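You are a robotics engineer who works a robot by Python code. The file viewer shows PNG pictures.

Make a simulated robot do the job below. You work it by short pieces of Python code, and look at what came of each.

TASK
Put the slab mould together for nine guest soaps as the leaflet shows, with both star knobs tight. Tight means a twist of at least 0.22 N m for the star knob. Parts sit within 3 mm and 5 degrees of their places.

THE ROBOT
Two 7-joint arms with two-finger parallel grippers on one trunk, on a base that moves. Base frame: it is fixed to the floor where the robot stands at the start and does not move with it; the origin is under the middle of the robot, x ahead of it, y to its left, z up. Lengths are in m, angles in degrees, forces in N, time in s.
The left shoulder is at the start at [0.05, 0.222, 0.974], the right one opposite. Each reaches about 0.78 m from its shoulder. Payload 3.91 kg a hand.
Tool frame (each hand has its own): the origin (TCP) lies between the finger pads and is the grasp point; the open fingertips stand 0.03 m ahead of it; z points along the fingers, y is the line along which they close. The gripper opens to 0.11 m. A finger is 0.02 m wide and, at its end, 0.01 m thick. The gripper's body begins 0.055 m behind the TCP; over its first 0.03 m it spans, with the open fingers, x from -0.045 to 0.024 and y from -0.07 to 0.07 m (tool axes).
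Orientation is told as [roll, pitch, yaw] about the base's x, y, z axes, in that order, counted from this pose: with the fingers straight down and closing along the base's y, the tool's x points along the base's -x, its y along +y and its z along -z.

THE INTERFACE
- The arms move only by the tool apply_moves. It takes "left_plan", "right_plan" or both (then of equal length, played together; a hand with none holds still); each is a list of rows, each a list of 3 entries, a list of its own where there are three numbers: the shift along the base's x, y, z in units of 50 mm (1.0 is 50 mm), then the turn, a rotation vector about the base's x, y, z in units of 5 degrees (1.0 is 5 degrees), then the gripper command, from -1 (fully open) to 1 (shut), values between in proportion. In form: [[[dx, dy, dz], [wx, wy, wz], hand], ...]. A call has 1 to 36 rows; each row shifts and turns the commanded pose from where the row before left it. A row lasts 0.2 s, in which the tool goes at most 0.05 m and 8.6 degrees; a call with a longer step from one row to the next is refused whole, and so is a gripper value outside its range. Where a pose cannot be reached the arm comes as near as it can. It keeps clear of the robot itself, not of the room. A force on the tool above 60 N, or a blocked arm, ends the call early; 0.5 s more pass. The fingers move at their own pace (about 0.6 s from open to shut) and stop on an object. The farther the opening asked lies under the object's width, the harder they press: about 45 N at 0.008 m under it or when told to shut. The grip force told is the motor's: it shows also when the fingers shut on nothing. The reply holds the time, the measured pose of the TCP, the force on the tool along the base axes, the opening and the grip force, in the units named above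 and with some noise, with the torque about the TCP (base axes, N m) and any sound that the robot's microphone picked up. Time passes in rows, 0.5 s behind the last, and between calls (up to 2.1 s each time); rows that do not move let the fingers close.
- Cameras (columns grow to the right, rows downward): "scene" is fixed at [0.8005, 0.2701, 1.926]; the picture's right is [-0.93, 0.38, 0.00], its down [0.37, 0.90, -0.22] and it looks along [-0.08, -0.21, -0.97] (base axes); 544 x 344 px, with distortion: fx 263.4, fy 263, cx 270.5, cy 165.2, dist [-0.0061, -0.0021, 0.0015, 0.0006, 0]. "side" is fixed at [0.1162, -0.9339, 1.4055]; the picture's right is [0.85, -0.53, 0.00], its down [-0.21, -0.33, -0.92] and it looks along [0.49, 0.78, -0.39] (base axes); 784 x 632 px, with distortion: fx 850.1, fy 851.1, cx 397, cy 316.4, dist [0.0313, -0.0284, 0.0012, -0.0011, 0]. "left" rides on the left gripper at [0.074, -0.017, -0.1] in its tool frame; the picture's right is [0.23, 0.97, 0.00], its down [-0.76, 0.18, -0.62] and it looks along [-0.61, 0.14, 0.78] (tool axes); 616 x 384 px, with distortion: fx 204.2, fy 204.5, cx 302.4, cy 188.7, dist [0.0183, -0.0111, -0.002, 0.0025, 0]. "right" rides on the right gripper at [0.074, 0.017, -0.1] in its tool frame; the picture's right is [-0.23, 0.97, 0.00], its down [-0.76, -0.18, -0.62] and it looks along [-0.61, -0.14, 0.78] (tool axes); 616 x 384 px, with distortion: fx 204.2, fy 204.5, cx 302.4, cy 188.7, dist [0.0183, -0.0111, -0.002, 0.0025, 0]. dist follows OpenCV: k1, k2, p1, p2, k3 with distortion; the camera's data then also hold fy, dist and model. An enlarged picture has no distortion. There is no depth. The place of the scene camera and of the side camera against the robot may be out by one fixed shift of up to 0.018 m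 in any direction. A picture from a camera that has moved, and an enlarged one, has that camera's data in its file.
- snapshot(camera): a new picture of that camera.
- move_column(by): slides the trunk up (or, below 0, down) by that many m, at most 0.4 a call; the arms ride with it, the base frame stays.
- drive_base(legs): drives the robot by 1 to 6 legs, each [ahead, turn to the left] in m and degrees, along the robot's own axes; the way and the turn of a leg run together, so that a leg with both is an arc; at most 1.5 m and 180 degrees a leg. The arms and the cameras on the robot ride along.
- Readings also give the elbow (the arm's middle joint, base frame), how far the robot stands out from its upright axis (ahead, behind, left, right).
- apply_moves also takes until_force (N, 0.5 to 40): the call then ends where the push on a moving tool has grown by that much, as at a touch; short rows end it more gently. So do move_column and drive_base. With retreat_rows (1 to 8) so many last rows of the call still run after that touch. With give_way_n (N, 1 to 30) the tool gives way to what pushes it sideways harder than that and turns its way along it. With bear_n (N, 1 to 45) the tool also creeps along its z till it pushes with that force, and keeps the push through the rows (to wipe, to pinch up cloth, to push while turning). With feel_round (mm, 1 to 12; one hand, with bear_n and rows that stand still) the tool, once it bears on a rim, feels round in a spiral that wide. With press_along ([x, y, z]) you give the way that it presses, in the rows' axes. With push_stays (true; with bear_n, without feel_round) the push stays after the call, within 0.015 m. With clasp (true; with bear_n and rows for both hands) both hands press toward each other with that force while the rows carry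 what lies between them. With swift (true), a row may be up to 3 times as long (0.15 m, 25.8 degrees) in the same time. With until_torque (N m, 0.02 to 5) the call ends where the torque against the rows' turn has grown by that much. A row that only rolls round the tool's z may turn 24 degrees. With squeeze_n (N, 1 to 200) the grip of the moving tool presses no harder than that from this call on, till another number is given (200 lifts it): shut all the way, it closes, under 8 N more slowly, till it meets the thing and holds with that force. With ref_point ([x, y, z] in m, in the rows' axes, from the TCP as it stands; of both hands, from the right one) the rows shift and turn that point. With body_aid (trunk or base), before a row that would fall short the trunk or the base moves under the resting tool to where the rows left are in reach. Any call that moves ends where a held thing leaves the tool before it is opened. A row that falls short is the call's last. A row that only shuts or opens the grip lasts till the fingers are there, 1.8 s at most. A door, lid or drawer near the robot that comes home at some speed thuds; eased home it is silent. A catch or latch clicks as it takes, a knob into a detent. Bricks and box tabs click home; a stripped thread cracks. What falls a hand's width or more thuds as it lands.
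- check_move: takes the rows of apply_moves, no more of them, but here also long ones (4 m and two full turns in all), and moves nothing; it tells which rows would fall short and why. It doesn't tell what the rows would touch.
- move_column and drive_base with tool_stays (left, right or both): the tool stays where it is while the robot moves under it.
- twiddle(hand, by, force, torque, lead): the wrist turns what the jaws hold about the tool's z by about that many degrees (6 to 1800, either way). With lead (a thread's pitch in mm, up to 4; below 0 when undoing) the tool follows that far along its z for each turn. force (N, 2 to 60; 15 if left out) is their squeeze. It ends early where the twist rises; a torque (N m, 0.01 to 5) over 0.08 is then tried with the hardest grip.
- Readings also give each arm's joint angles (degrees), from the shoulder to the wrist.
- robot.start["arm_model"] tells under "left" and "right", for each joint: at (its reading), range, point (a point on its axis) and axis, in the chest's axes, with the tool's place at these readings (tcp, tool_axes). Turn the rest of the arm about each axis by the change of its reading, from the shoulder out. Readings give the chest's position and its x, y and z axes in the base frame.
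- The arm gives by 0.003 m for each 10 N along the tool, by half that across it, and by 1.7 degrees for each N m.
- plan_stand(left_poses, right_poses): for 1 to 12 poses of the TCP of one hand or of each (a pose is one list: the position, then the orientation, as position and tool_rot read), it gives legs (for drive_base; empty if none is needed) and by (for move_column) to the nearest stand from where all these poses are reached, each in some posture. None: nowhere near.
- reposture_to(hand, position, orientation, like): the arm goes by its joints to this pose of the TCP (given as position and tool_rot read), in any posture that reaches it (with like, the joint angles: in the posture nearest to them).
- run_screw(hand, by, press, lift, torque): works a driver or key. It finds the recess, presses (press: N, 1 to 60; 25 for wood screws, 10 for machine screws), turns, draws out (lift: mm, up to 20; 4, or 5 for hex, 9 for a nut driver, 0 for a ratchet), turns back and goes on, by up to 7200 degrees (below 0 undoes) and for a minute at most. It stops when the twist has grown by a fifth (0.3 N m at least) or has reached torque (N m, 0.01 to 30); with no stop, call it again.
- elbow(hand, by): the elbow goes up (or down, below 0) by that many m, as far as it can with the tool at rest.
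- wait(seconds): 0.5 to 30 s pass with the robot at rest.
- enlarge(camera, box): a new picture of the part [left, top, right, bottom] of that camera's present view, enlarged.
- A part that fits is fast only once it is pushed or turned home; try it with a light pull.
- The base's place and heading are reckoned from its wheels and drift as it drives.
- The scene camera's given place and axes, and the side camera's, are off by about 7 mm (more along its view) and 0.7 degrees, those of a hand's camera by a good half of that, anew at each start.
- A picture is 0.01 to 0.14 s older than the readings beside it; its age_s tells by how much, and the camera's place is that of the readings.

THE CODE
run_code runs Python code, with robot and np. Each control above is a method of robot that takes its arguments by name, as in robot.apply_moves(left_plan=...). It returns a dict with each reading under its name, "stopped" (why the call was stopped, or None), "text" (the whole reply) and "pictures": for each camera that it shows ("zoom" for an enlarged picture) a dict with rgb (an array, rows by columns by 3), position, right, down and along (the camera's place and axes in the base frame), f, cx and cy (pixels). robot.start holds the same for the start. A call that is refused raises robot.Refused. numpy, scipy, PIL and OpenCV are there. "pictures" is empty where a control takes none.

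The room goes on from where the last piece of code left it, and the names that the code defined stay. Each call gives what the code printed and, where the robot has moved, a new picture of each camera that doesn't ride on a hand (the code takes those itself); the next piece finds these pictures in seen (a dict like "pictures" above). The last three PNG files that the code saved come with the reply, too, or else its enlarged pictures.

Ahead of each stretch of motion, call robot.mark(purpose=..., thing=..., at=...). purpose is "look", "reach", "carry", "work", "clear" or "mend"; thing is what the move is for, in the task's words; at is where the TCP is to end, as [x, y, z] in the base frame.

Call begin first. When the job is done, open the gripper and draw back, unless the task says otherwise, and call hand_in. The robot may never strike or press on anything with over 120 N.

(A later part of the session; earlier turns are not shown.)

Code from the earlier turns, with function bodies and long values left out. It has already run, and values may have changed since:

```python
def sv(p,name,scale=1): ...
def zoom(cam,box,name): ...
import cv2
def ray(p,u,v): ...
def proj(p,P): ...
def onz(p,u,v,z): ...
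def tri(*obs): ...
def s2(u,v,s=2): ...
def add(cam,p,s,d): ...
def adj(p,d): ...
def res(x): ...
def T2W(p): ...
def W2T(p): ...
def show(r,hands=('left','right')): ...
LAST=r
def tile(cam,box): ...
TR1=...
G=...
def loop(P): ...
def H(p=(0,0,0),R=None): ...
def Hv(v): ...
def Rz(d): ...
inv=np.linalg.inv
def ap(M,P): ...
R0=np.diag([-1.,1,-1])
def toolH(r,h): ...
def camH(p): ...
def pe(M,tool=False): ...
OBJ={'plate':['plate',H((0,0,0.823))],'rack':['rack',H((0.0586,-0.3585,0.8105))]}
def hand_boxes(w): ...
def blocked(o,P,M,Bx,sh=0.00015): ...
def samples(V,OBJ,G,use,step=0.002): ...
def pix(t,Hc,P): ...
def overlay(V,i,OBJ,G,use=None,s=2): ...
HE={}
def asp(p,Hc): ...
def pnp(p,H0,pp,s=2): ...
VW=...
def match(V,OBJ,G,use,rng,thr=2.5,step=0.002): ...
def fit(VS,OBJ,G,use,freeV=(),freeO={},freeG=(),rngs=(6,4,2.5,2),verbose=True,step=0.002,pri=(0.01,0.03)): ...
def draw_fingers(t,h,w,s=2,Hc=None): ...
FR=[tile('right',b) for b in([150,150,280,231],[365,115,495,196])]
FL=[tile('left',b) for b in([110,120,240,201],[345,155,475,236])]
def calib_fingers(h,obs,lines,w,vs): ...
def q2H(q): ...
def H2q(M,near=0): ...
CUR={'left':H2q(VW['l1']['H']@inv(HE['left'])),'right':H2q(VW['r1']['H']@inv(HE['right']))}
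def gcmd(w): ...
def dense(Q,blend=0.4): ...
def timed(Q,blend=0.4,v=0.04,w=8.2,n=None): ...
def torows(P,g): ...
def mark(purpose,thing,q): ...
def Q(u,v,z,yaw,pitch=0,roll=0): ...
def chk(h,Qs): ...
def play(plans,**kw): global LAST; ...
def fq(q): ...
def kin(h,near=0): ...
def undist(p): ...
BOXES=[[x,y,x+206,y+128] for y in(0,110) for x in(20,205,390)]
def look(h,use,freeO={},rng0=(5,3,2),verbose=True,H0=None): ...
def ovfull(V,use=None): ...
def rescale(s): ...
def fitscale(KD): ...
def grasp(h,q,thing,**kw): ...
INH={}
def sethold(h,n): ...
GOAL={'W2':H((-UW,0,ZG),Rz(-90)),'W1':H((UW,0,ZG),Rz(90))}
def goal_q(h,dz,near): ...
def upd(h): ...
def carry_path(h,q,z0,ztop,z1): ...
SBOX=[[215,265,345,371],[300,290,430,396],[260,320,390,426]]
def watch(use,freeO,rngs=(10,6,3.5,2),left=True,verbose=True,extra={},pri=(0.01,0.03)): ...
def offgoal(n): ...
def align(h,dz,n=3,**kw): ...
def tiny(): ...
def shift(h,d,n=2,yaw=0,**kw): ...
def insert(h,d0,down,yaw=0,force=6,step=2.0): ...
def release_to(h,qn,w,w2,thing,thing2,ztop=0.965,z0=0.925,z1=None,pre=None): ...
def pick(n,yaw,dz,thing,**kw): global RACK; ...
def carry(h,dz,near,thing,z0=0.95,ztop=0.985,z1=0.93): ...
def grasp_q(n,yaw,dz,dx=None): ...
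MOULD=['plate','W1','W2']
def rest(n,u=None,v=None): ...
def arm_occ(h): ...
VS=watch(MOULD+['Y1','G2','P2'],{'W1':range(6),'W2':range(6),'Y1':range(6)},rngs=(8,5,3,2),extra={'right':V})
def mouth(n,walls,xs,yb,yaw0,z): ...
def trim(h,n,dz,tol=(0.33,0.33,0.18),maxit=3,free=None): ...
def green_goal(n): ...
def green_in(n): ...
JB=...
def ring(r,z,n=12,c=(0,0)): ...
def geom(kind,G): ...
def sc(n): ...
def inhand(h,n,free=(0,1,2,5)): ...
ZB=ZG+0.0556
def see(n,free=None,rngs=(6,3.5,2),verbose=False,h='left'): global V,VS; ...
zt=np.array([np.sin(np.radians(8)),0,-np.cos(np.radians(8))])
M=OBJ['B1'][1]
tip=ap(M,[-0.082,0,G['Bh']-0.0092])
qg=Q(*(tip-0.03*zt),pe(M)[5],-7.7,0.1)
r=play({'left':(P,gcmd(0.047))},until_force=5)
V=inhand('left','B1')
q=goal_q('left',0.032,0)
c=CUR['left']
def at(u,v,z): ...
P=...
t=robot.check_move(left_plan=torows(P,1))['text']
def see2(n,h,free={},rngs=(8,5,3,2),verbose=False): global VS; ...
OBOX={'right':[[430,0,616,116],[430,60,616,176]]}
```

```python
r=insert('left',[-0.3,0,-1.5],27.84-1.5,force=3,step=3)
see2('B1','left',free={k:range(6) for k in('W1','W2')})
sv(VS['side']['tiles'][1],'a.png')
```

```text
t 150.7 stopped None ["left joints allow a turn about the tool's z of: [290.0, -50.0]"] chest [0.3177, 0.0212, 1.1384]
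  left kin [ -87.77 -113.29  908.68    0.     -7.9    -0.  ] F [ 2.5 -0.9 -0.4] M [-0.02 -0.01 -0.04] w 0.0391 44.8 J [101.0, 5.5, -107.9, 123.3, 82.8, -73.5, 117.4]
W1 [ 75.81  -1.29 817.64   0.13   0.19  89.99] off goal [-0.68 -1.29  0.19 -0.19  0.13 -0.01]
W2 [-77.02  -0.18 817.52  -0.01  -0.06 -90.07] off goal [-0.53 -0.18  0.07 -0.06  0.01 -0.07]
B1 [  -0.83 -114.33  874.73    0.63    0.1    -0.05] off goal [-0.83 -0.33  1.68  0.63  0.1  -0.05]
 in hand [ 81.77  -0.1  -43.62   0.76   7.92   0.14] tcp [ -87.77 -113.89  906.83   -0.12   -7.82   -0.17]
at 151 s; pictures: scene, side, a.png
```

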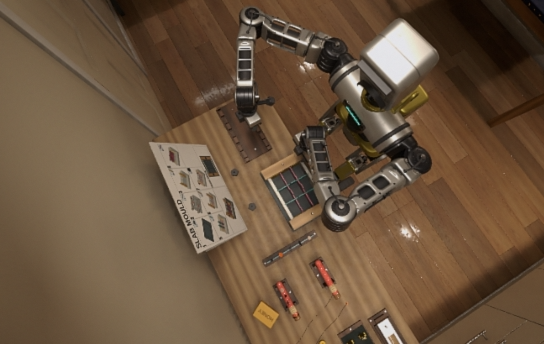

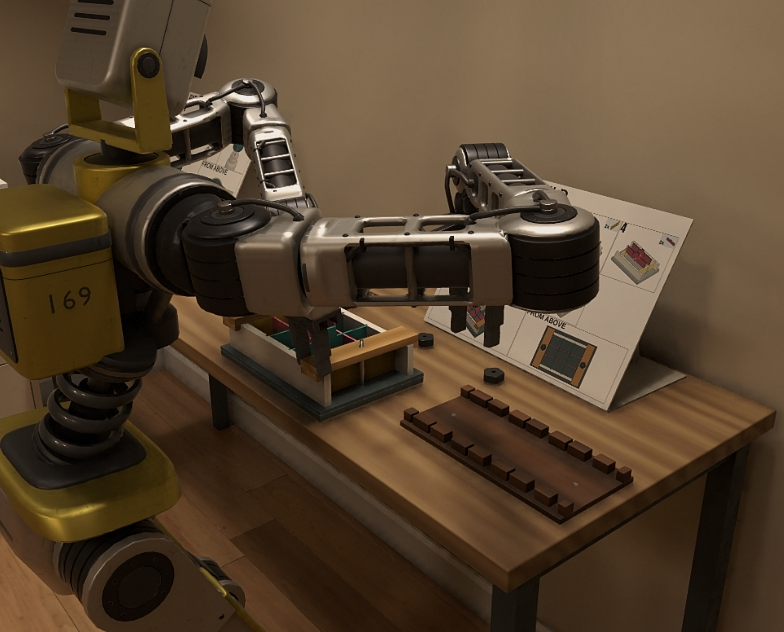

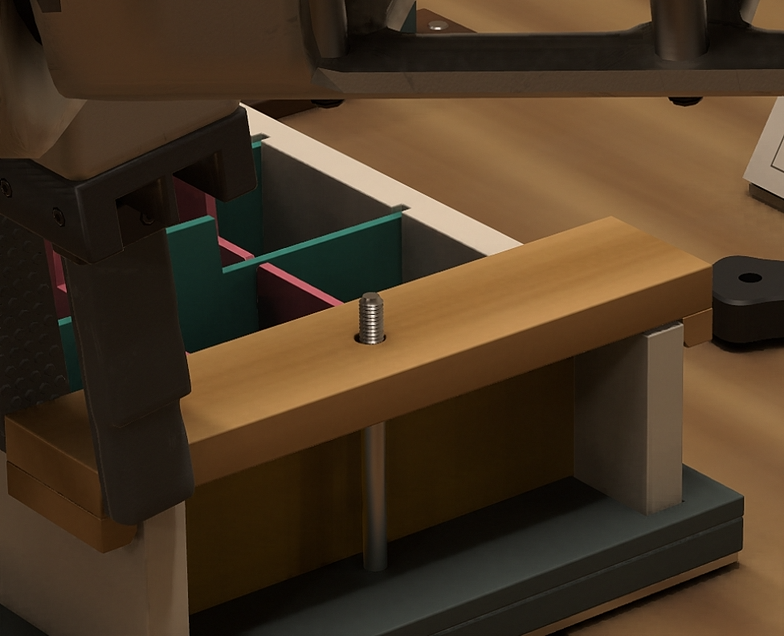

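```python
def rectify(t,Hc,c,half=0.025,res=0.0001):
    a=np.arange(-half,half,res); U,Vv=np.meshgrid(a,-a)
    P=np.stack([c[0]+U,c[1]+Vv,np.full_like(U,c[2])],-1).reshape(-1,3); q=pix(t,Hc,P).reshape(len(a),len(a),2).astype(np.float32)
    im=cv2.remap(t['rgb'],q[...,0],q[...,1],cv2.INTER_CUBIC); return np.clip(255*(im/255.)**0.7,0,255).astype(np.uint8)
KC={'KL':sc('knobL'),'KR':sc('knobR')}; print(KC)
ts=tile('scene',[200,160,290,217])
ims=[[rectify(t,Hc,KC[k]) for t,Hc in((ts,VW['scene']['H']),(FL[0],VW['l1']['H']))] for k in KC]
sv(np.vstack([np.hstack(r) for r in ims]),'a.png')
tk=tile('side',[430,330,560,436]); sv(np.clip(255*(tk['rgb'][180:380,280:500]/255.)**0.6,0,255).astype(np.uint8),'b.png',4)
t=tile('side',[320,300,450,406]); sv(t['rgb'][200:320,200:320],'c.png',6); tstud=t
```

```text
{'KL': array([ 0.1948, -0.0337,  0.8188]), 'KR': array([ 0.1899, -0.2022,  0.8191])}
at 151 s; pictures: a.png, b.png, c.png
```

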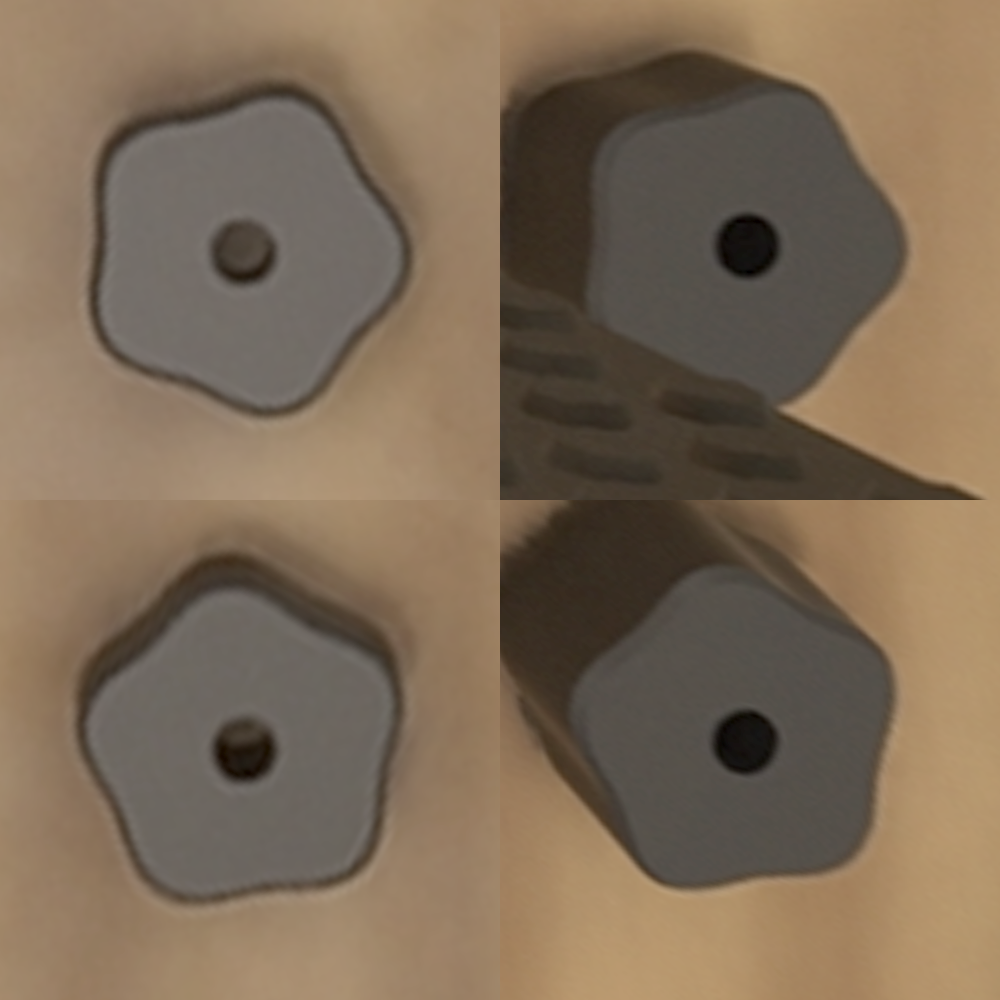

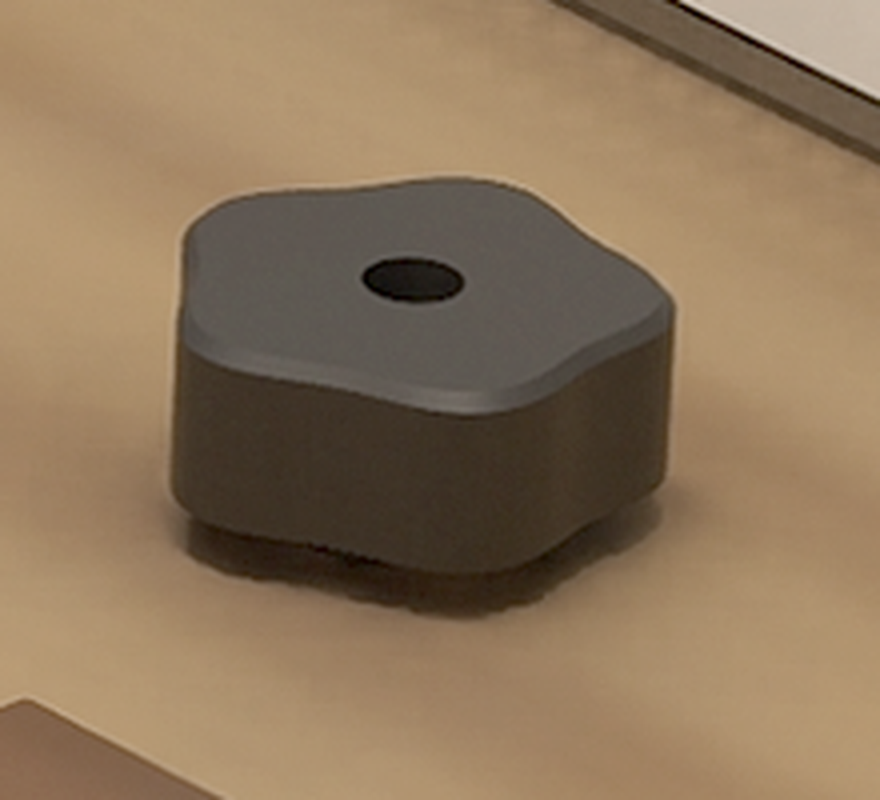

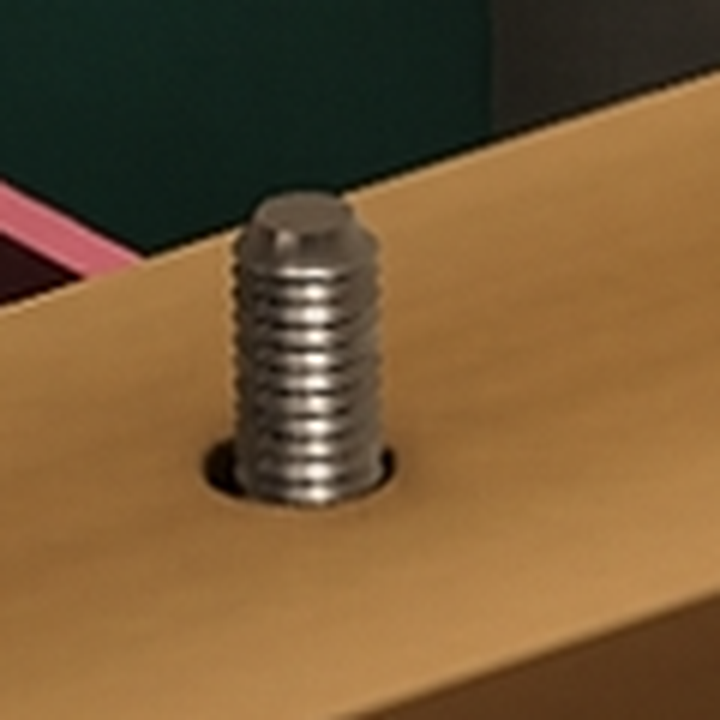

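```python
G.update(Kr=0.0153,Ka=0.00125,Kh=0.0165,Kb=0.0045,Kc=0.0008,Ko=0.0032)
geom2=geom
def geom(kind,G):
    if kind!='K': return geom2(kind,G)
    a=np.arange(40)*2*np.pi/40; r=G['Kr']+G['Ka']*np.cos(5*a); xy=np.stack([r*np.cos(a),r*np.sin(a)],1)
    E=ring(G['Ko'],G['Kh'],8)+loop([(x,y,G['Kh']-G['Kc']) for x,y in xy])+loop([(x,y,G['Kb']) for x,y in xy])
    B=[[(min(0,x),-abs(y)-1e-5,G['Kb']),(max(0,x),abs(y)+1e-5,G['Kh']-G['Kc'])] for x,y in xy[1:20]*0.985 if abs(x)>0.001]
    return np.array(E,float),np.array(B,float)
OBJ['KL']=['K',H((0.1943,-0.0337,0.8025),Rz(-4))]; OBJ['KR']=['K',H((0.1894,-0.2020,0.8025),Rz(95))]
JK={'scene':dict(tiles=[ts],H=VW['scene']['H']),'l1':dict(VW['l1'],tiles=[FL[0]],OBJ={k:OBJ[k] for k in('KL','KR')}),'r1':dict(VW['r1'],tiles=[FR[1],TR1[3]],OBJ={k:OBJ[k] for k in('KL','KR')}),'side':dict(tiles=[tk,JB['side']['tiles'][0]],H=VW['side']['H'],OBJ={k:OBJ[k] for k in('KL','KR')})}
fit(JK,OBJ,G,['KL','KR'],freeO={'KL':(0,1,5),'KR':(0,1,5)},freeG=['Kr','Ka','Kh','Kb','Kc','Ko'],rngs=(4,2.5,2))
print(pe(OBJ['KL'][1]),pe(OBJ['KR'][1]),{k:round(float(v)*1000,2) for k,v in G.items() if k[0]=='K'})
def knob_q(n,near,z):
    a=pe(OBJ[n][1])[5]-90; k=round((near-a)/36); yaw=a+36*k
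    s=1 if k%2==0 else -1   # a lobe's tip faces the +y finger if s=1
    c=OBJ[n][1][:3,3]+Rz(yaw)@[0,s*0.001,0]; return Q(c[0],c[1],z,yaw)
ql=knob_q('KL',10,0.872); qr=knob_q('KR',0,0.872); print(fq(ql),fq(qr))
c0=CUR['left'].copy(); CUR['left']=c0+[0.001,0,-0.0014,0,0,0]
Pl=carry_path('left',ql,0.945,0.965,0.92); CUR['left']=c0
Pr=timed([CUR['right'],qr+[0,0,.1,0,0,0],qr],blend=[(0.4,0.7)],v=0.03,n=len(Pl)-1)
print(robot.check_move(left_plan=torows(Pl,0),right_plan=torows(Pr,0))['text'],len(Pl),len(Pr))
sv(overlay(JK['side'],0,OBJ,G,['KR'],s=4)[720:1520,1120:2000],'a.png',0.6)
```

```text
scene KL:17/0.67 KR:55/0.59
l1 KL:37/0.31 KR:50/0.29
r1 KL:40/0.25 KR:59/0.30
side KL:79/0.22 KR:68/0.21
[194.49 -33.6  802.5    0.     0.    -3.19] [ 189.72 -202.09  802.5     0.      0.     97.33] {'Kr': 15.94, 'Ka': 1.23, 'Kh': 15.8, 'Kb': 3.24, 'Kc': 1.01, 'Ko': 3.19}
[194.74 -34.57 872.     0.     0.    14.81] [ 189.59 -201.09  872.      0.      0.      7.33]
every row is in reach 15 15
at 151 s; pictures: scene, side, a.png
```

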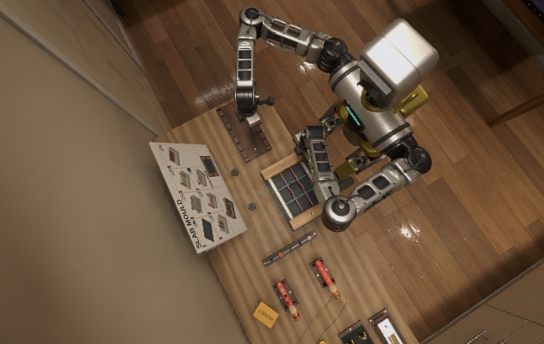

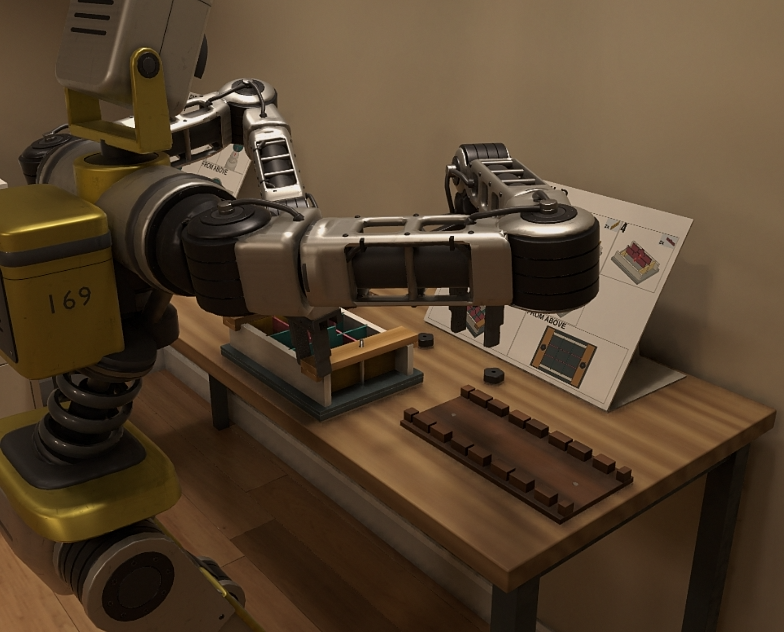

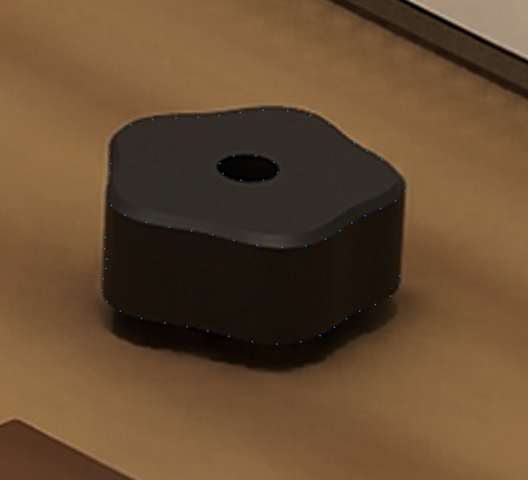

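```python
a=CUR['left']+[0.001,0,-0.0014,0,0,0]
mark('clear','second clamp bar',a)
play({'left':(np.array([CUR['left'],a,a,a]),[1,1,gcmd(0.05)])}); INH.pop('left'); MOULD.append('B1')
OBJ['B1'][1]=H((-0.0003,-0.1142,ZB+0.0005))
mark('reach','star knobs',ql)
play({'left':(Pl,gcmd(0.05)),'right':(Pr,gcmd(0.05))})
KV={}
for h,n in(('left','KL'),('right','KR')):
    CUR[h]=0.5*(CUR[h]+kin(h,0)-[0,0,0.001,0,0,0])
    KV[h]=dict(tiles=[tile(h,[235,95,365,176])],H=q2H(CUR[h])@HE[h],hand=h,w=0.05)
    o=pe(OBJ[n][1]); fit({'c':dict(KV[h],tiles=[undist(robot.snapshot(camera=h)['pictures'][h])])},OBJ,G,[n],freeO={n:(0,1)},rngs=(4,2)) if 0 else None
    sv(overlay(KV[h],0,OBJ,G,[n],s=1.5),h+'.png')
```

```text
t 151.6 stopped None ["left joints allow a turn about the tool's z of: [290.0, -70.0]"] chest [0.3174, 0.0212, 1.1384]
  left kin [ -87.85 -112.38  907.18    0.1    -7.8    -0.1 ] F [-0.4 -0.4  0.4] M [0.01 0.01 0.03] w 0.0498 0.0 J [100.9, 5.7, -108.1, 123.3, 82.7, -73.4, 117.2]
t 154.9 stopped None ["left joints allow a turn about the tool's z of: [230.0, -110.0]", "right joints allow a turn about the tool's z of: [310.0, -30.0]"] chest [0.3176, 0.0221, 1.1417]
  left kin [194.18 -34.87 874.48   0.3    0.1   15.  ] F [ 0.1 -0.  -0.2] M [-0.02  0.    0.03] w 0.0498 0.1 J [88.4, 7.9, -105.9, 55.5, 98.0, -76.1, 60.9]
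  right kin [ 190.98 -202.56  871.48    0.1    -0.1     7.1 ] F [ 0.3 -0.2 -0.2] M [-0.02 -0.03  0.  ] w 0.0499 0.1 J [83.6, 19.9, -96.0, 65.5, -92.1, 79.9, -140.1]
at 155 s; pictures: scene, side, left.png, right.png
```

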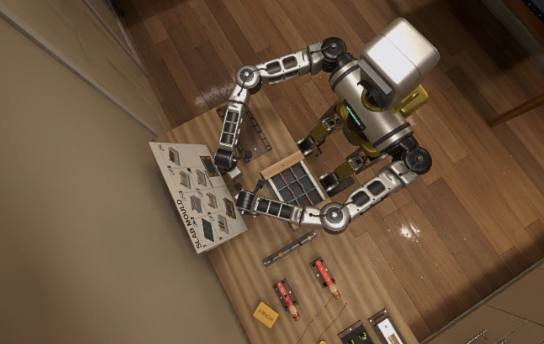

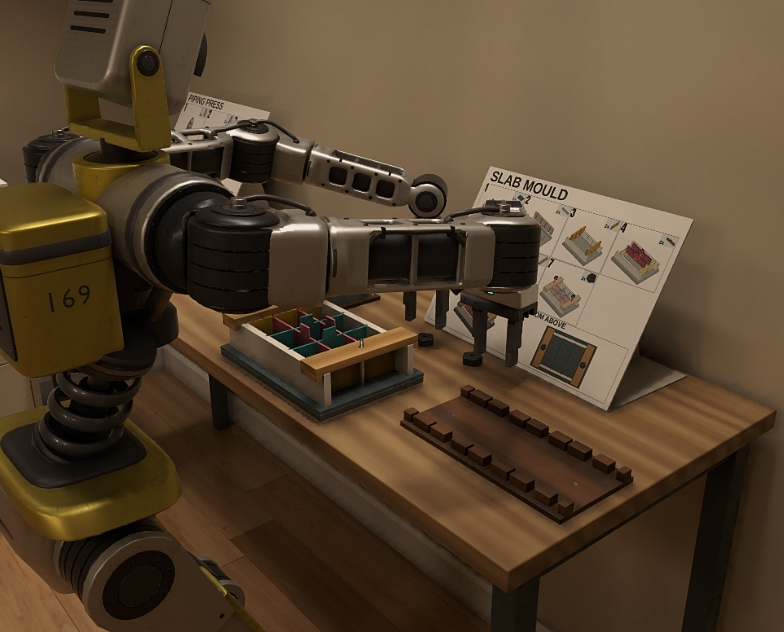

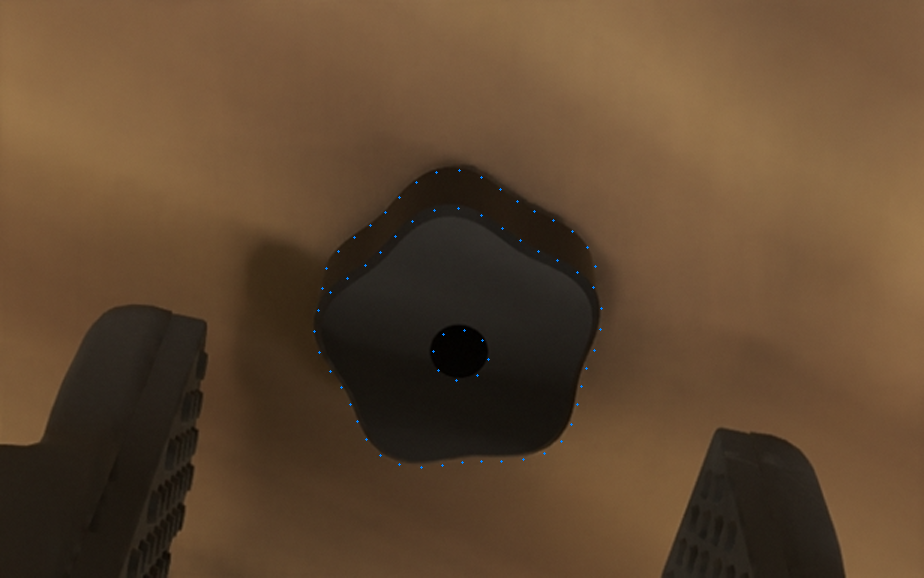

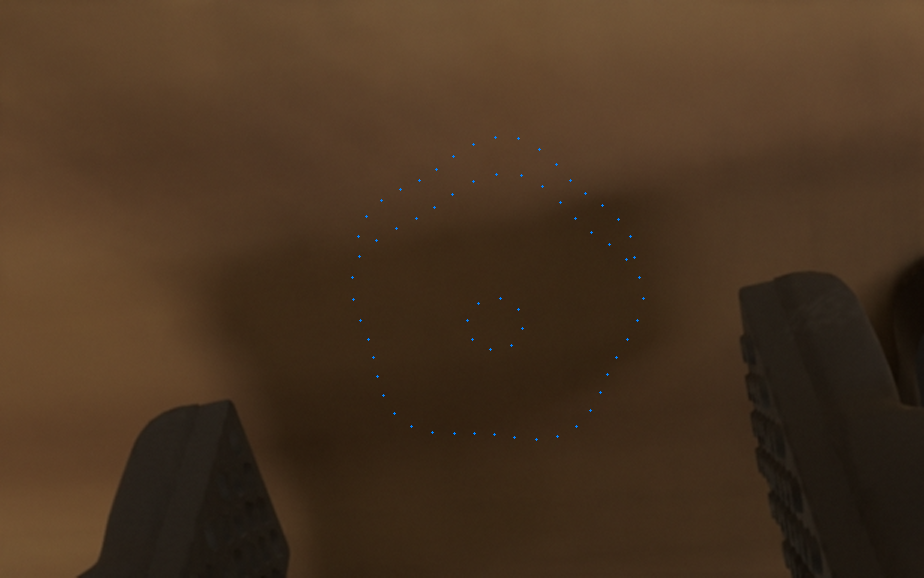

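```python
print(LAST['text'])
pR=robot.snapshot(camera='right')['pictures']['right']; sv(pR,'a.png',1.6)
pL=robot.snapshot(camera='left')['pictures']['left']; sv(pL,'b.png',1.6)
tk2=tile('side',[400,295,530,401]); sv(tk2,'c.png')
```

```text
time_s: 154.9
left_position: [0.8557, 0.1572, 0.8695]
left_tool_rot: [0.3, 0.1, 22.7]
left_contact_force: [0.1, 0.0, -0.2]
left_moment: [-0.02, 0.0, 0.03]
left_gripper_width: 0.0498
left_grasp_force: 0.1
left_joint angles: [88.4, 7.9, -105.9, 55.5, 98.0, -76.1, 60.9]
left_elbow: [0.6226, 0.3139, 1.1273]
right_position: [0.875, -0.0094, 0.8665]
right_tool_rot: [0.1, -0.1, 14.8]
right_contact_force: [0.3, -0.2, -0.2]
right_moment: [-0.02, -0.03, 0.0]
right_gripper_width: 0.0499
right_grasp_force: 0.1
right_joint angles: [83.6, 19.9, -96.0, 65.5, -92.1, 79.9, -140.1]
right_elbow: [0.6928, -0.2289, 1.109]
left joints allow a turn about the tool's z of: [230.0, -110.0]
right joints allow a turn about the tool's z of: [310.0, -30.0]
trunk travel left (down, up): [-0.382, 0.101]
robot x, y, heading: [0.3149, 0.0211, 8.5]
stands out: [0.602, 0.293, 0.315, 0.371]
chest position: [0.3176, 0.0221, 1.1417]
chest axes: [[0.9889, 0.1486, 0.0], [-0.1486, 0.9889, 0.0], [0.0, 0.0, 1.0]]
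at 155 s; pictures: a.png, b.png, c.png
```

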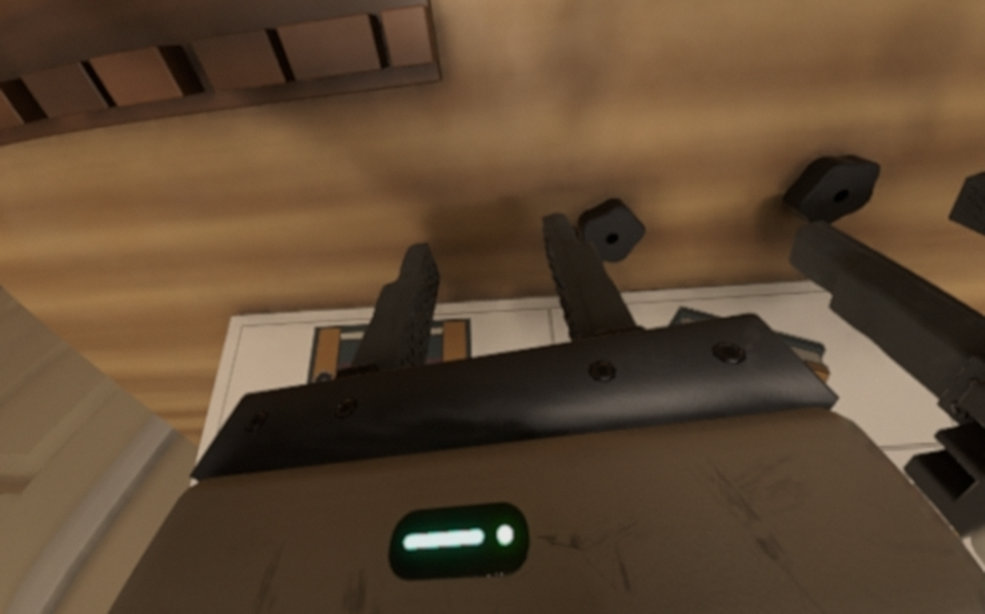

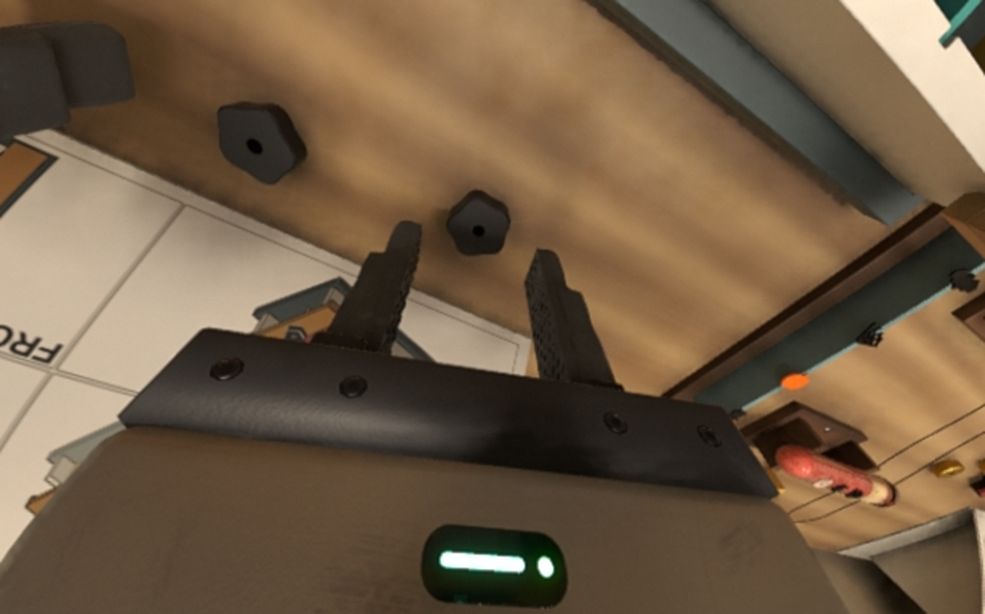

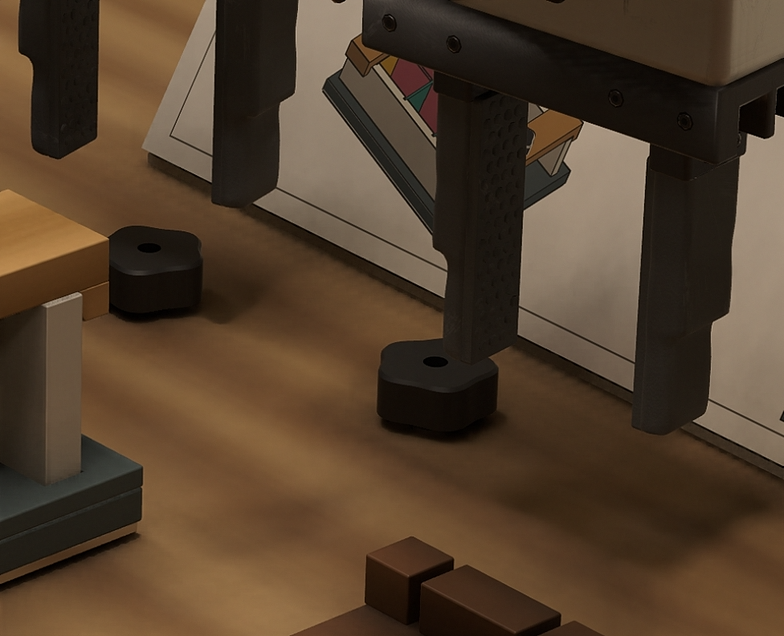

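```python
c=onz(asp(tk2,VW['side']['H']),435,361.5,0.8025+G['Kh']); print(c,onz(asp(pL,KV['left']['H']),*s2(254,146,1.6),0.8183),onz(asp(pR,KV['right']['H']),*s2(612,238,1.6),0.8183))
OBJ['KR'][1][:2,3]=c[:2]
fit({'s':dict(tiles=[tk2],H=VW['side']['H'])},OBJ,G,['KR'],freeO={'KR':(0,1,5)},rngs=(5,3,2)); print(pe(OBJ['KR'][1]))
fit({'c':KV['left']},OBJ,G,['KL'],freeO={'KL':(0,1,5)},rngs=(6,4,2.5,2)); print(pe(OBJ['KL'][1]))
q=knob_q('KL',14,0.8372); print(fq(q),fq(CUR['left']))
grasp('left',q,'star knob')
def knob_inhand(h,n,free=(0,1,5)):
    V=dict(tiles=[tile(h,[235,125,365,206])],H=q2H(CUR[h])@HE[h],hand=h,w=LAST[h+'_gripper_width']+0.004)
    V['tiles'][0]['rgb']=np.clip(255*(V['tiles'][0]['rgb']/160.)**0.7,0,255).astype(np.uint8)
    fit({'c':V},OBJ,G,[n],freeO={n:free},rngs=(10,6,4,2)); sethold(h,n); return V
V=knob_inhand('left','KL'); sv(overlay(V,0,OBJ,G,['KL'],s=1.5),'a.png')
```

```text
[ 0.205  -0.1388  0.8183] [ 0.2044 -0.1387  0.8183] [ 0.2039 -0.1387  0.8183]
s KR:58/0.16
[ 205.16 -138.67  802.5     0.      0.     96.55]
c KL:64/0.54
[194.25 -33.86 802.5    0.     0.    -3.12]
[194.5  -34.83 837.2    0.     0.    14.88] [194.46 -34.72 872.74   0.15   0.05  14.9 ]
t 156.9 stopped None ["left joints allow a turn about the tool's z of: [230.0, -110.0]"] chest [0.3176, 0.0221, 1.1416]
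  left kin [193.64 -35.1  838.88   0.3    0.1   15.  ] F [-1.1 -0.1 -0.9] M [ 0.01 -0.   -0.01] w 0.0327 44.5 J [84.2, 6.7, -106.3, 52.5, 95.9, -73.3, 59.9]
c KL:61/0.61
KL [194.96 -34.9  802.5    0.     0.    -3.36] in hand [  0.42  -0.18 -34.7    0.     0.   -18.24]
at 157 s; pictures: scene, side, a.png
```

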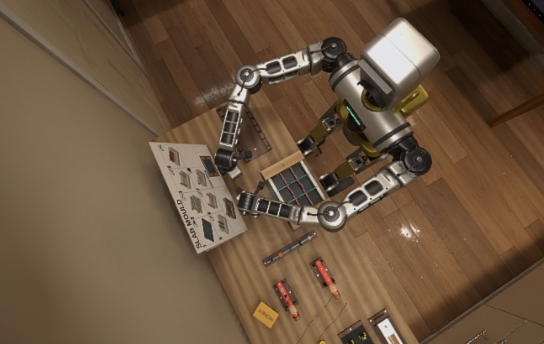

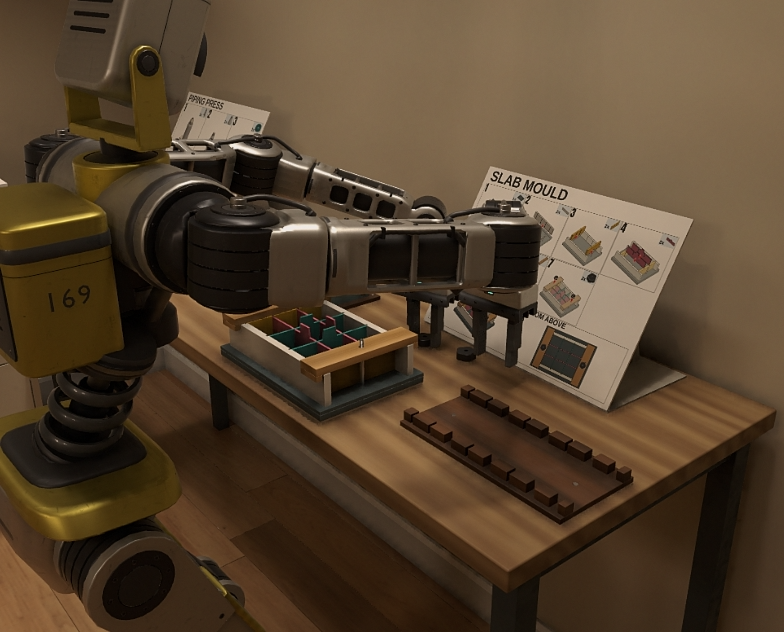

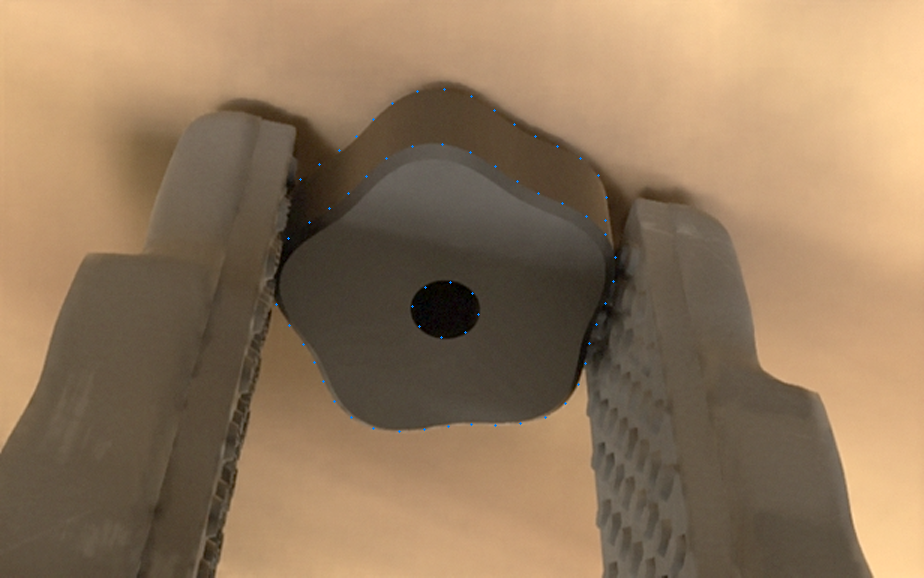

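```python
ZS=0.823+G['sh']; ZK=ZB+0.0003+0.012
GOAL['KL']=H((-0.0002,G['sv'],ZK),Rz(pe(OBJ['KL'][1])[5]))
carry('left',ZS+0.004-ZK,15,'star knob',z0=0.93,ztop=0.975,z1=0.95)
tk3=tile('side',[400,295,530,401]); sv(tk3,'c.png',0.8)
sv(robot.snapshot(camera='left')['pictures']['left'],'a.png',1.5)
```

```text
to [ -0.65 114.07 935.9    0.     0.    14.88]
14 every row is in reach
t 160.0 stopped None ["left joints allow a turn about the tool's z of: [250.0, -90.0]"] chest [0.3169, 0.021, 1.1395]
  left kin [ -2.33 114.11 938.48   0.3    0.1   15.  ] F [ 0.5  0.2 -0.2] M [0.02 0.01 0.01] w 0.0327 45.2 J [103.0, 56.0, -108.5, 124.0, 91.8, -79.8, 80.8]
at 160 s; pictures: scene, side, c.png, a.png
```

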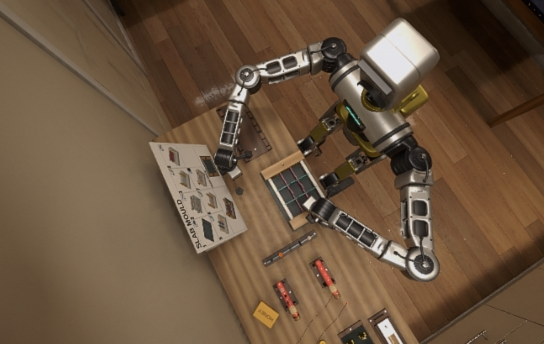

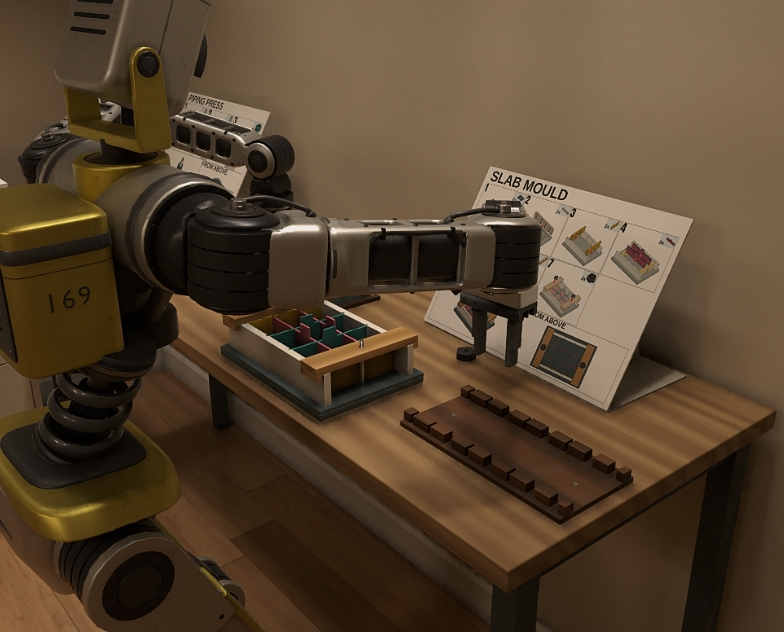

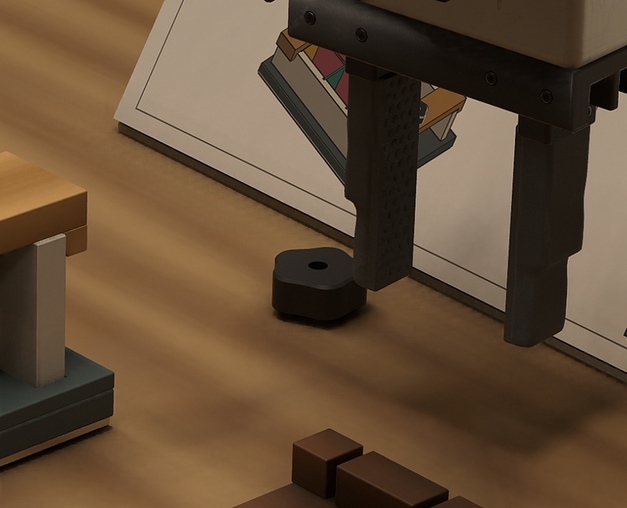

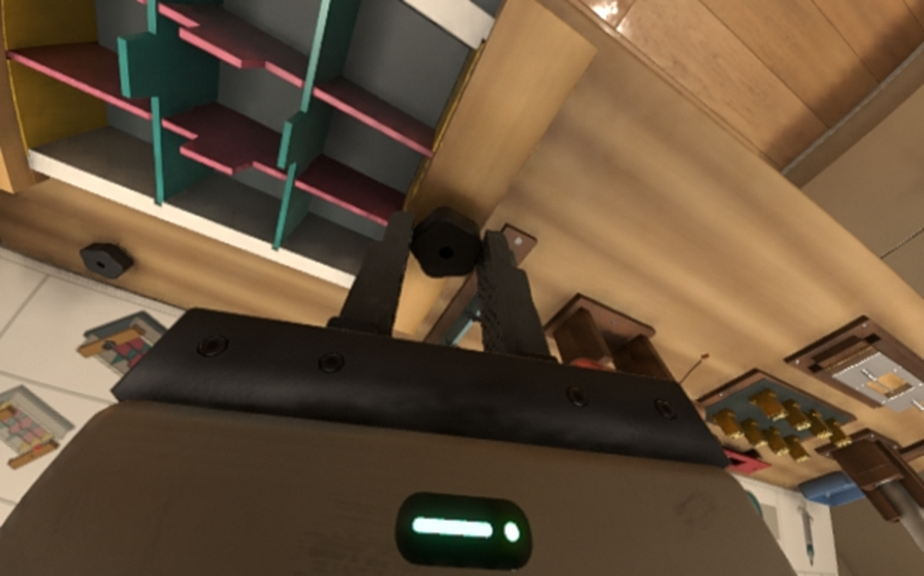

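```python
c=onz(asp(tk3,VW['side']['H']),*s2(318,265,0.8),0.8025+G['Kh']); OBJ['KR'][1][:2,3]=c[:2]
fit({'s':dict(tiles=[tk3],H=VW['side']['H']),'sc':dict(tiles=[tile('scene',[200,160,290,217])],H=VW['scene']['H'])},OBJ,G,['KR'],freeO={'KR':(0,1,5)},rngs=(5,3,2)); print(pe(OBJ['KR'][1]))
q=Q(*OBJ['KR'][1][:2,3],0.858,7.2)+[-0.0007,0,0,0,0,0]
mark('reach','second star knob',q)
play({'right':(timed([CUR['right'],q+[0,0,0.014,0,0,0],q],blend=[(0.3,0.9)],v=0.025),gcmd(0.05))})
Vk=dict(tiles=[tile('right',[235,105,365,186])],H=q2H(CUR['right'])@HE['right'],hand='right',w=0.05)
Vk['tiles'][0]['rgb']=np.clip(255*(Vk['tiles'][0]['rgb']/160.)**0.7,0,255).astype(np.uint8)
o=OBJ['KR'][1].copy()
fit({'c':Vk},OBJ,G,['KR'],freeO={'KR':(0,1,5)},rngs=(12,7,4,2)); print(pe(OBJ['KR'][1]))
sv(overlay(Vk,0,OBJ,G,['KR'],s=1.2),'a.png')
```

```text
s KR:59/0.14
sc KR:30/0.45
[ 210.07 -118.84  802.5     0.      0.     96.82]
t 161.6 stopped None ["right joints allow a turn about the tool's z of: [310.0, -20.0]"] chest [0.317, 0.021, 1.1395]
  right kin [ 208.24 -118.92  858.68    0.1    -0.1     7.1 ] F [ 0.4 -0.1 -0.2] M [-0.01 -0.02 -0.01] w 0.0499 0.1 J [81.6, 1.7, -95.5, 44.4, -91.7, 79.8, -143.0]
c KR:63/0.47
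[ 211.63 -118.62  802.5     0.      0.     97.29]
at 162 s; pictures: scene, side, a.png
```

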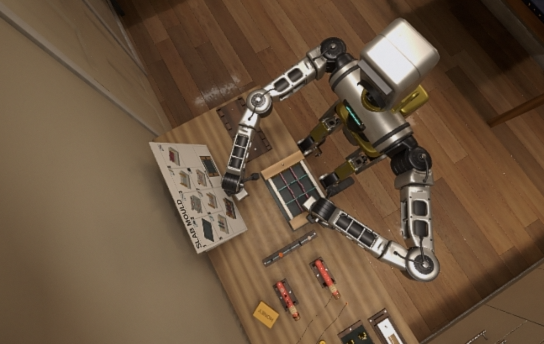

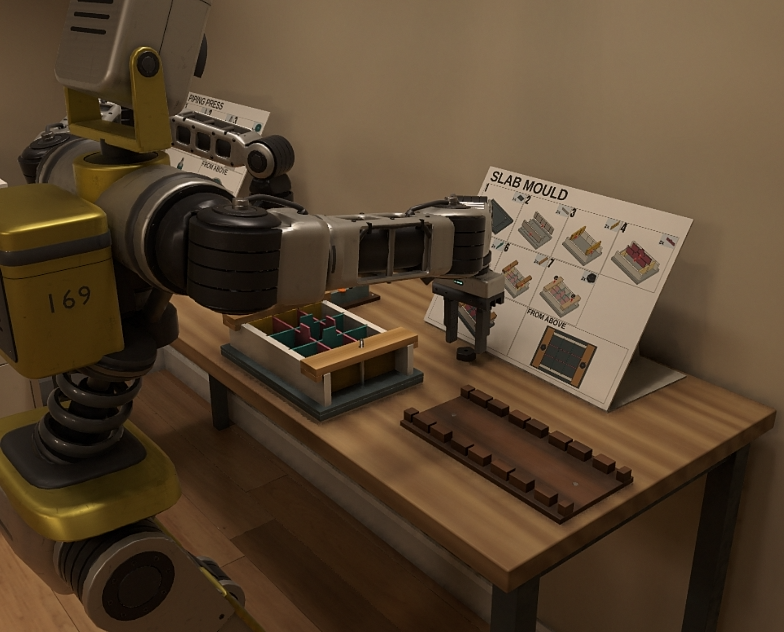

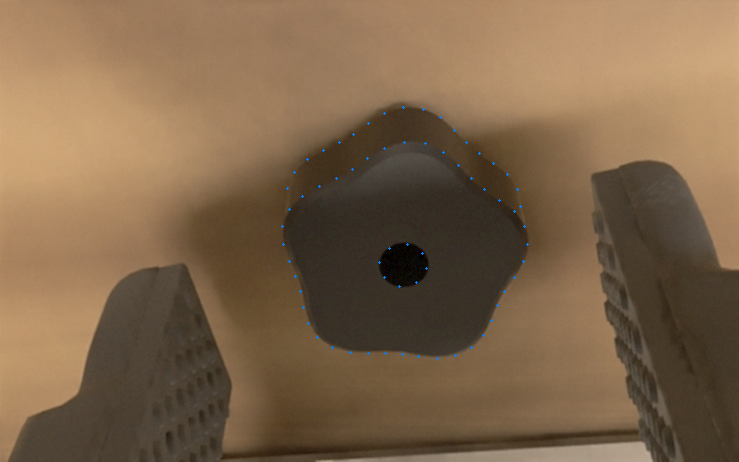

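```python
q=Q(*OBJ['KR'][1][:2,3],0.8372,7.2)+[-0.0009,-0.0001,0,0,0,0]
grasp('right',q,'second star knob')
assert 0.03<LAST['right_gripper_width']<0.036
V=knob_inhand('right','KR')
GOAL['KR']=H((-0.0002,-G['sv'],ZK),Rz(pe(OBJ['KR'][1])[5]))
carry('right',ZS+0.004-ZK,7,'second star knob',z0=0.935,ztop=0.975,z1=0.95)
sv(robot.snapshot(camera='right')['pictures']['right'],'a.png',1.5); sv(tile('side',[290,290,420,396]),'b.png')
```

```text
t 163.4 stopped None ["right joints allow a turn about the tool's z of: [310.0, -20.0]"] chest [0.3169, 0.021, 1.1395]
  right kin [ 209.91 -118.54  837.68    0.2    -0.1     7.  ] F [-0.7  0.7  0.2] M [-0.04  0.01 -0.02] w 0.0329 44.9 J [79.4, -0.1, -96.1, 40.5, -92.3, 77.8, -144.8]
c KR:58/0.53
KR [ 211.01 -118.98  802.5     0.      0.     97.36] in hand [  0.25  -0.3  -34.7    0.     0.    90.16]
to [  -0.48 -113.73  935.9     0.      0.      7.2 ]
13 every row is in reach
t 166.2 stopped None ["right joints allow a turn about the tool's z of: [270.0, -70.0]"] chest [0.317, 0.021, 1.1393]
  right kin [  -2.75 -113.59  935.98    0.1    -0.1     7.  ] F [ 0.3  0.8 -0.4] M [-0.04 -0.03  0.02] w 0.0329 45.2 J [90.9, 20.9, -94.7, 111.1, -90.8, 85.5, -96.1]
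at 166 s; pictures: scene, side, a.png, b.png
```

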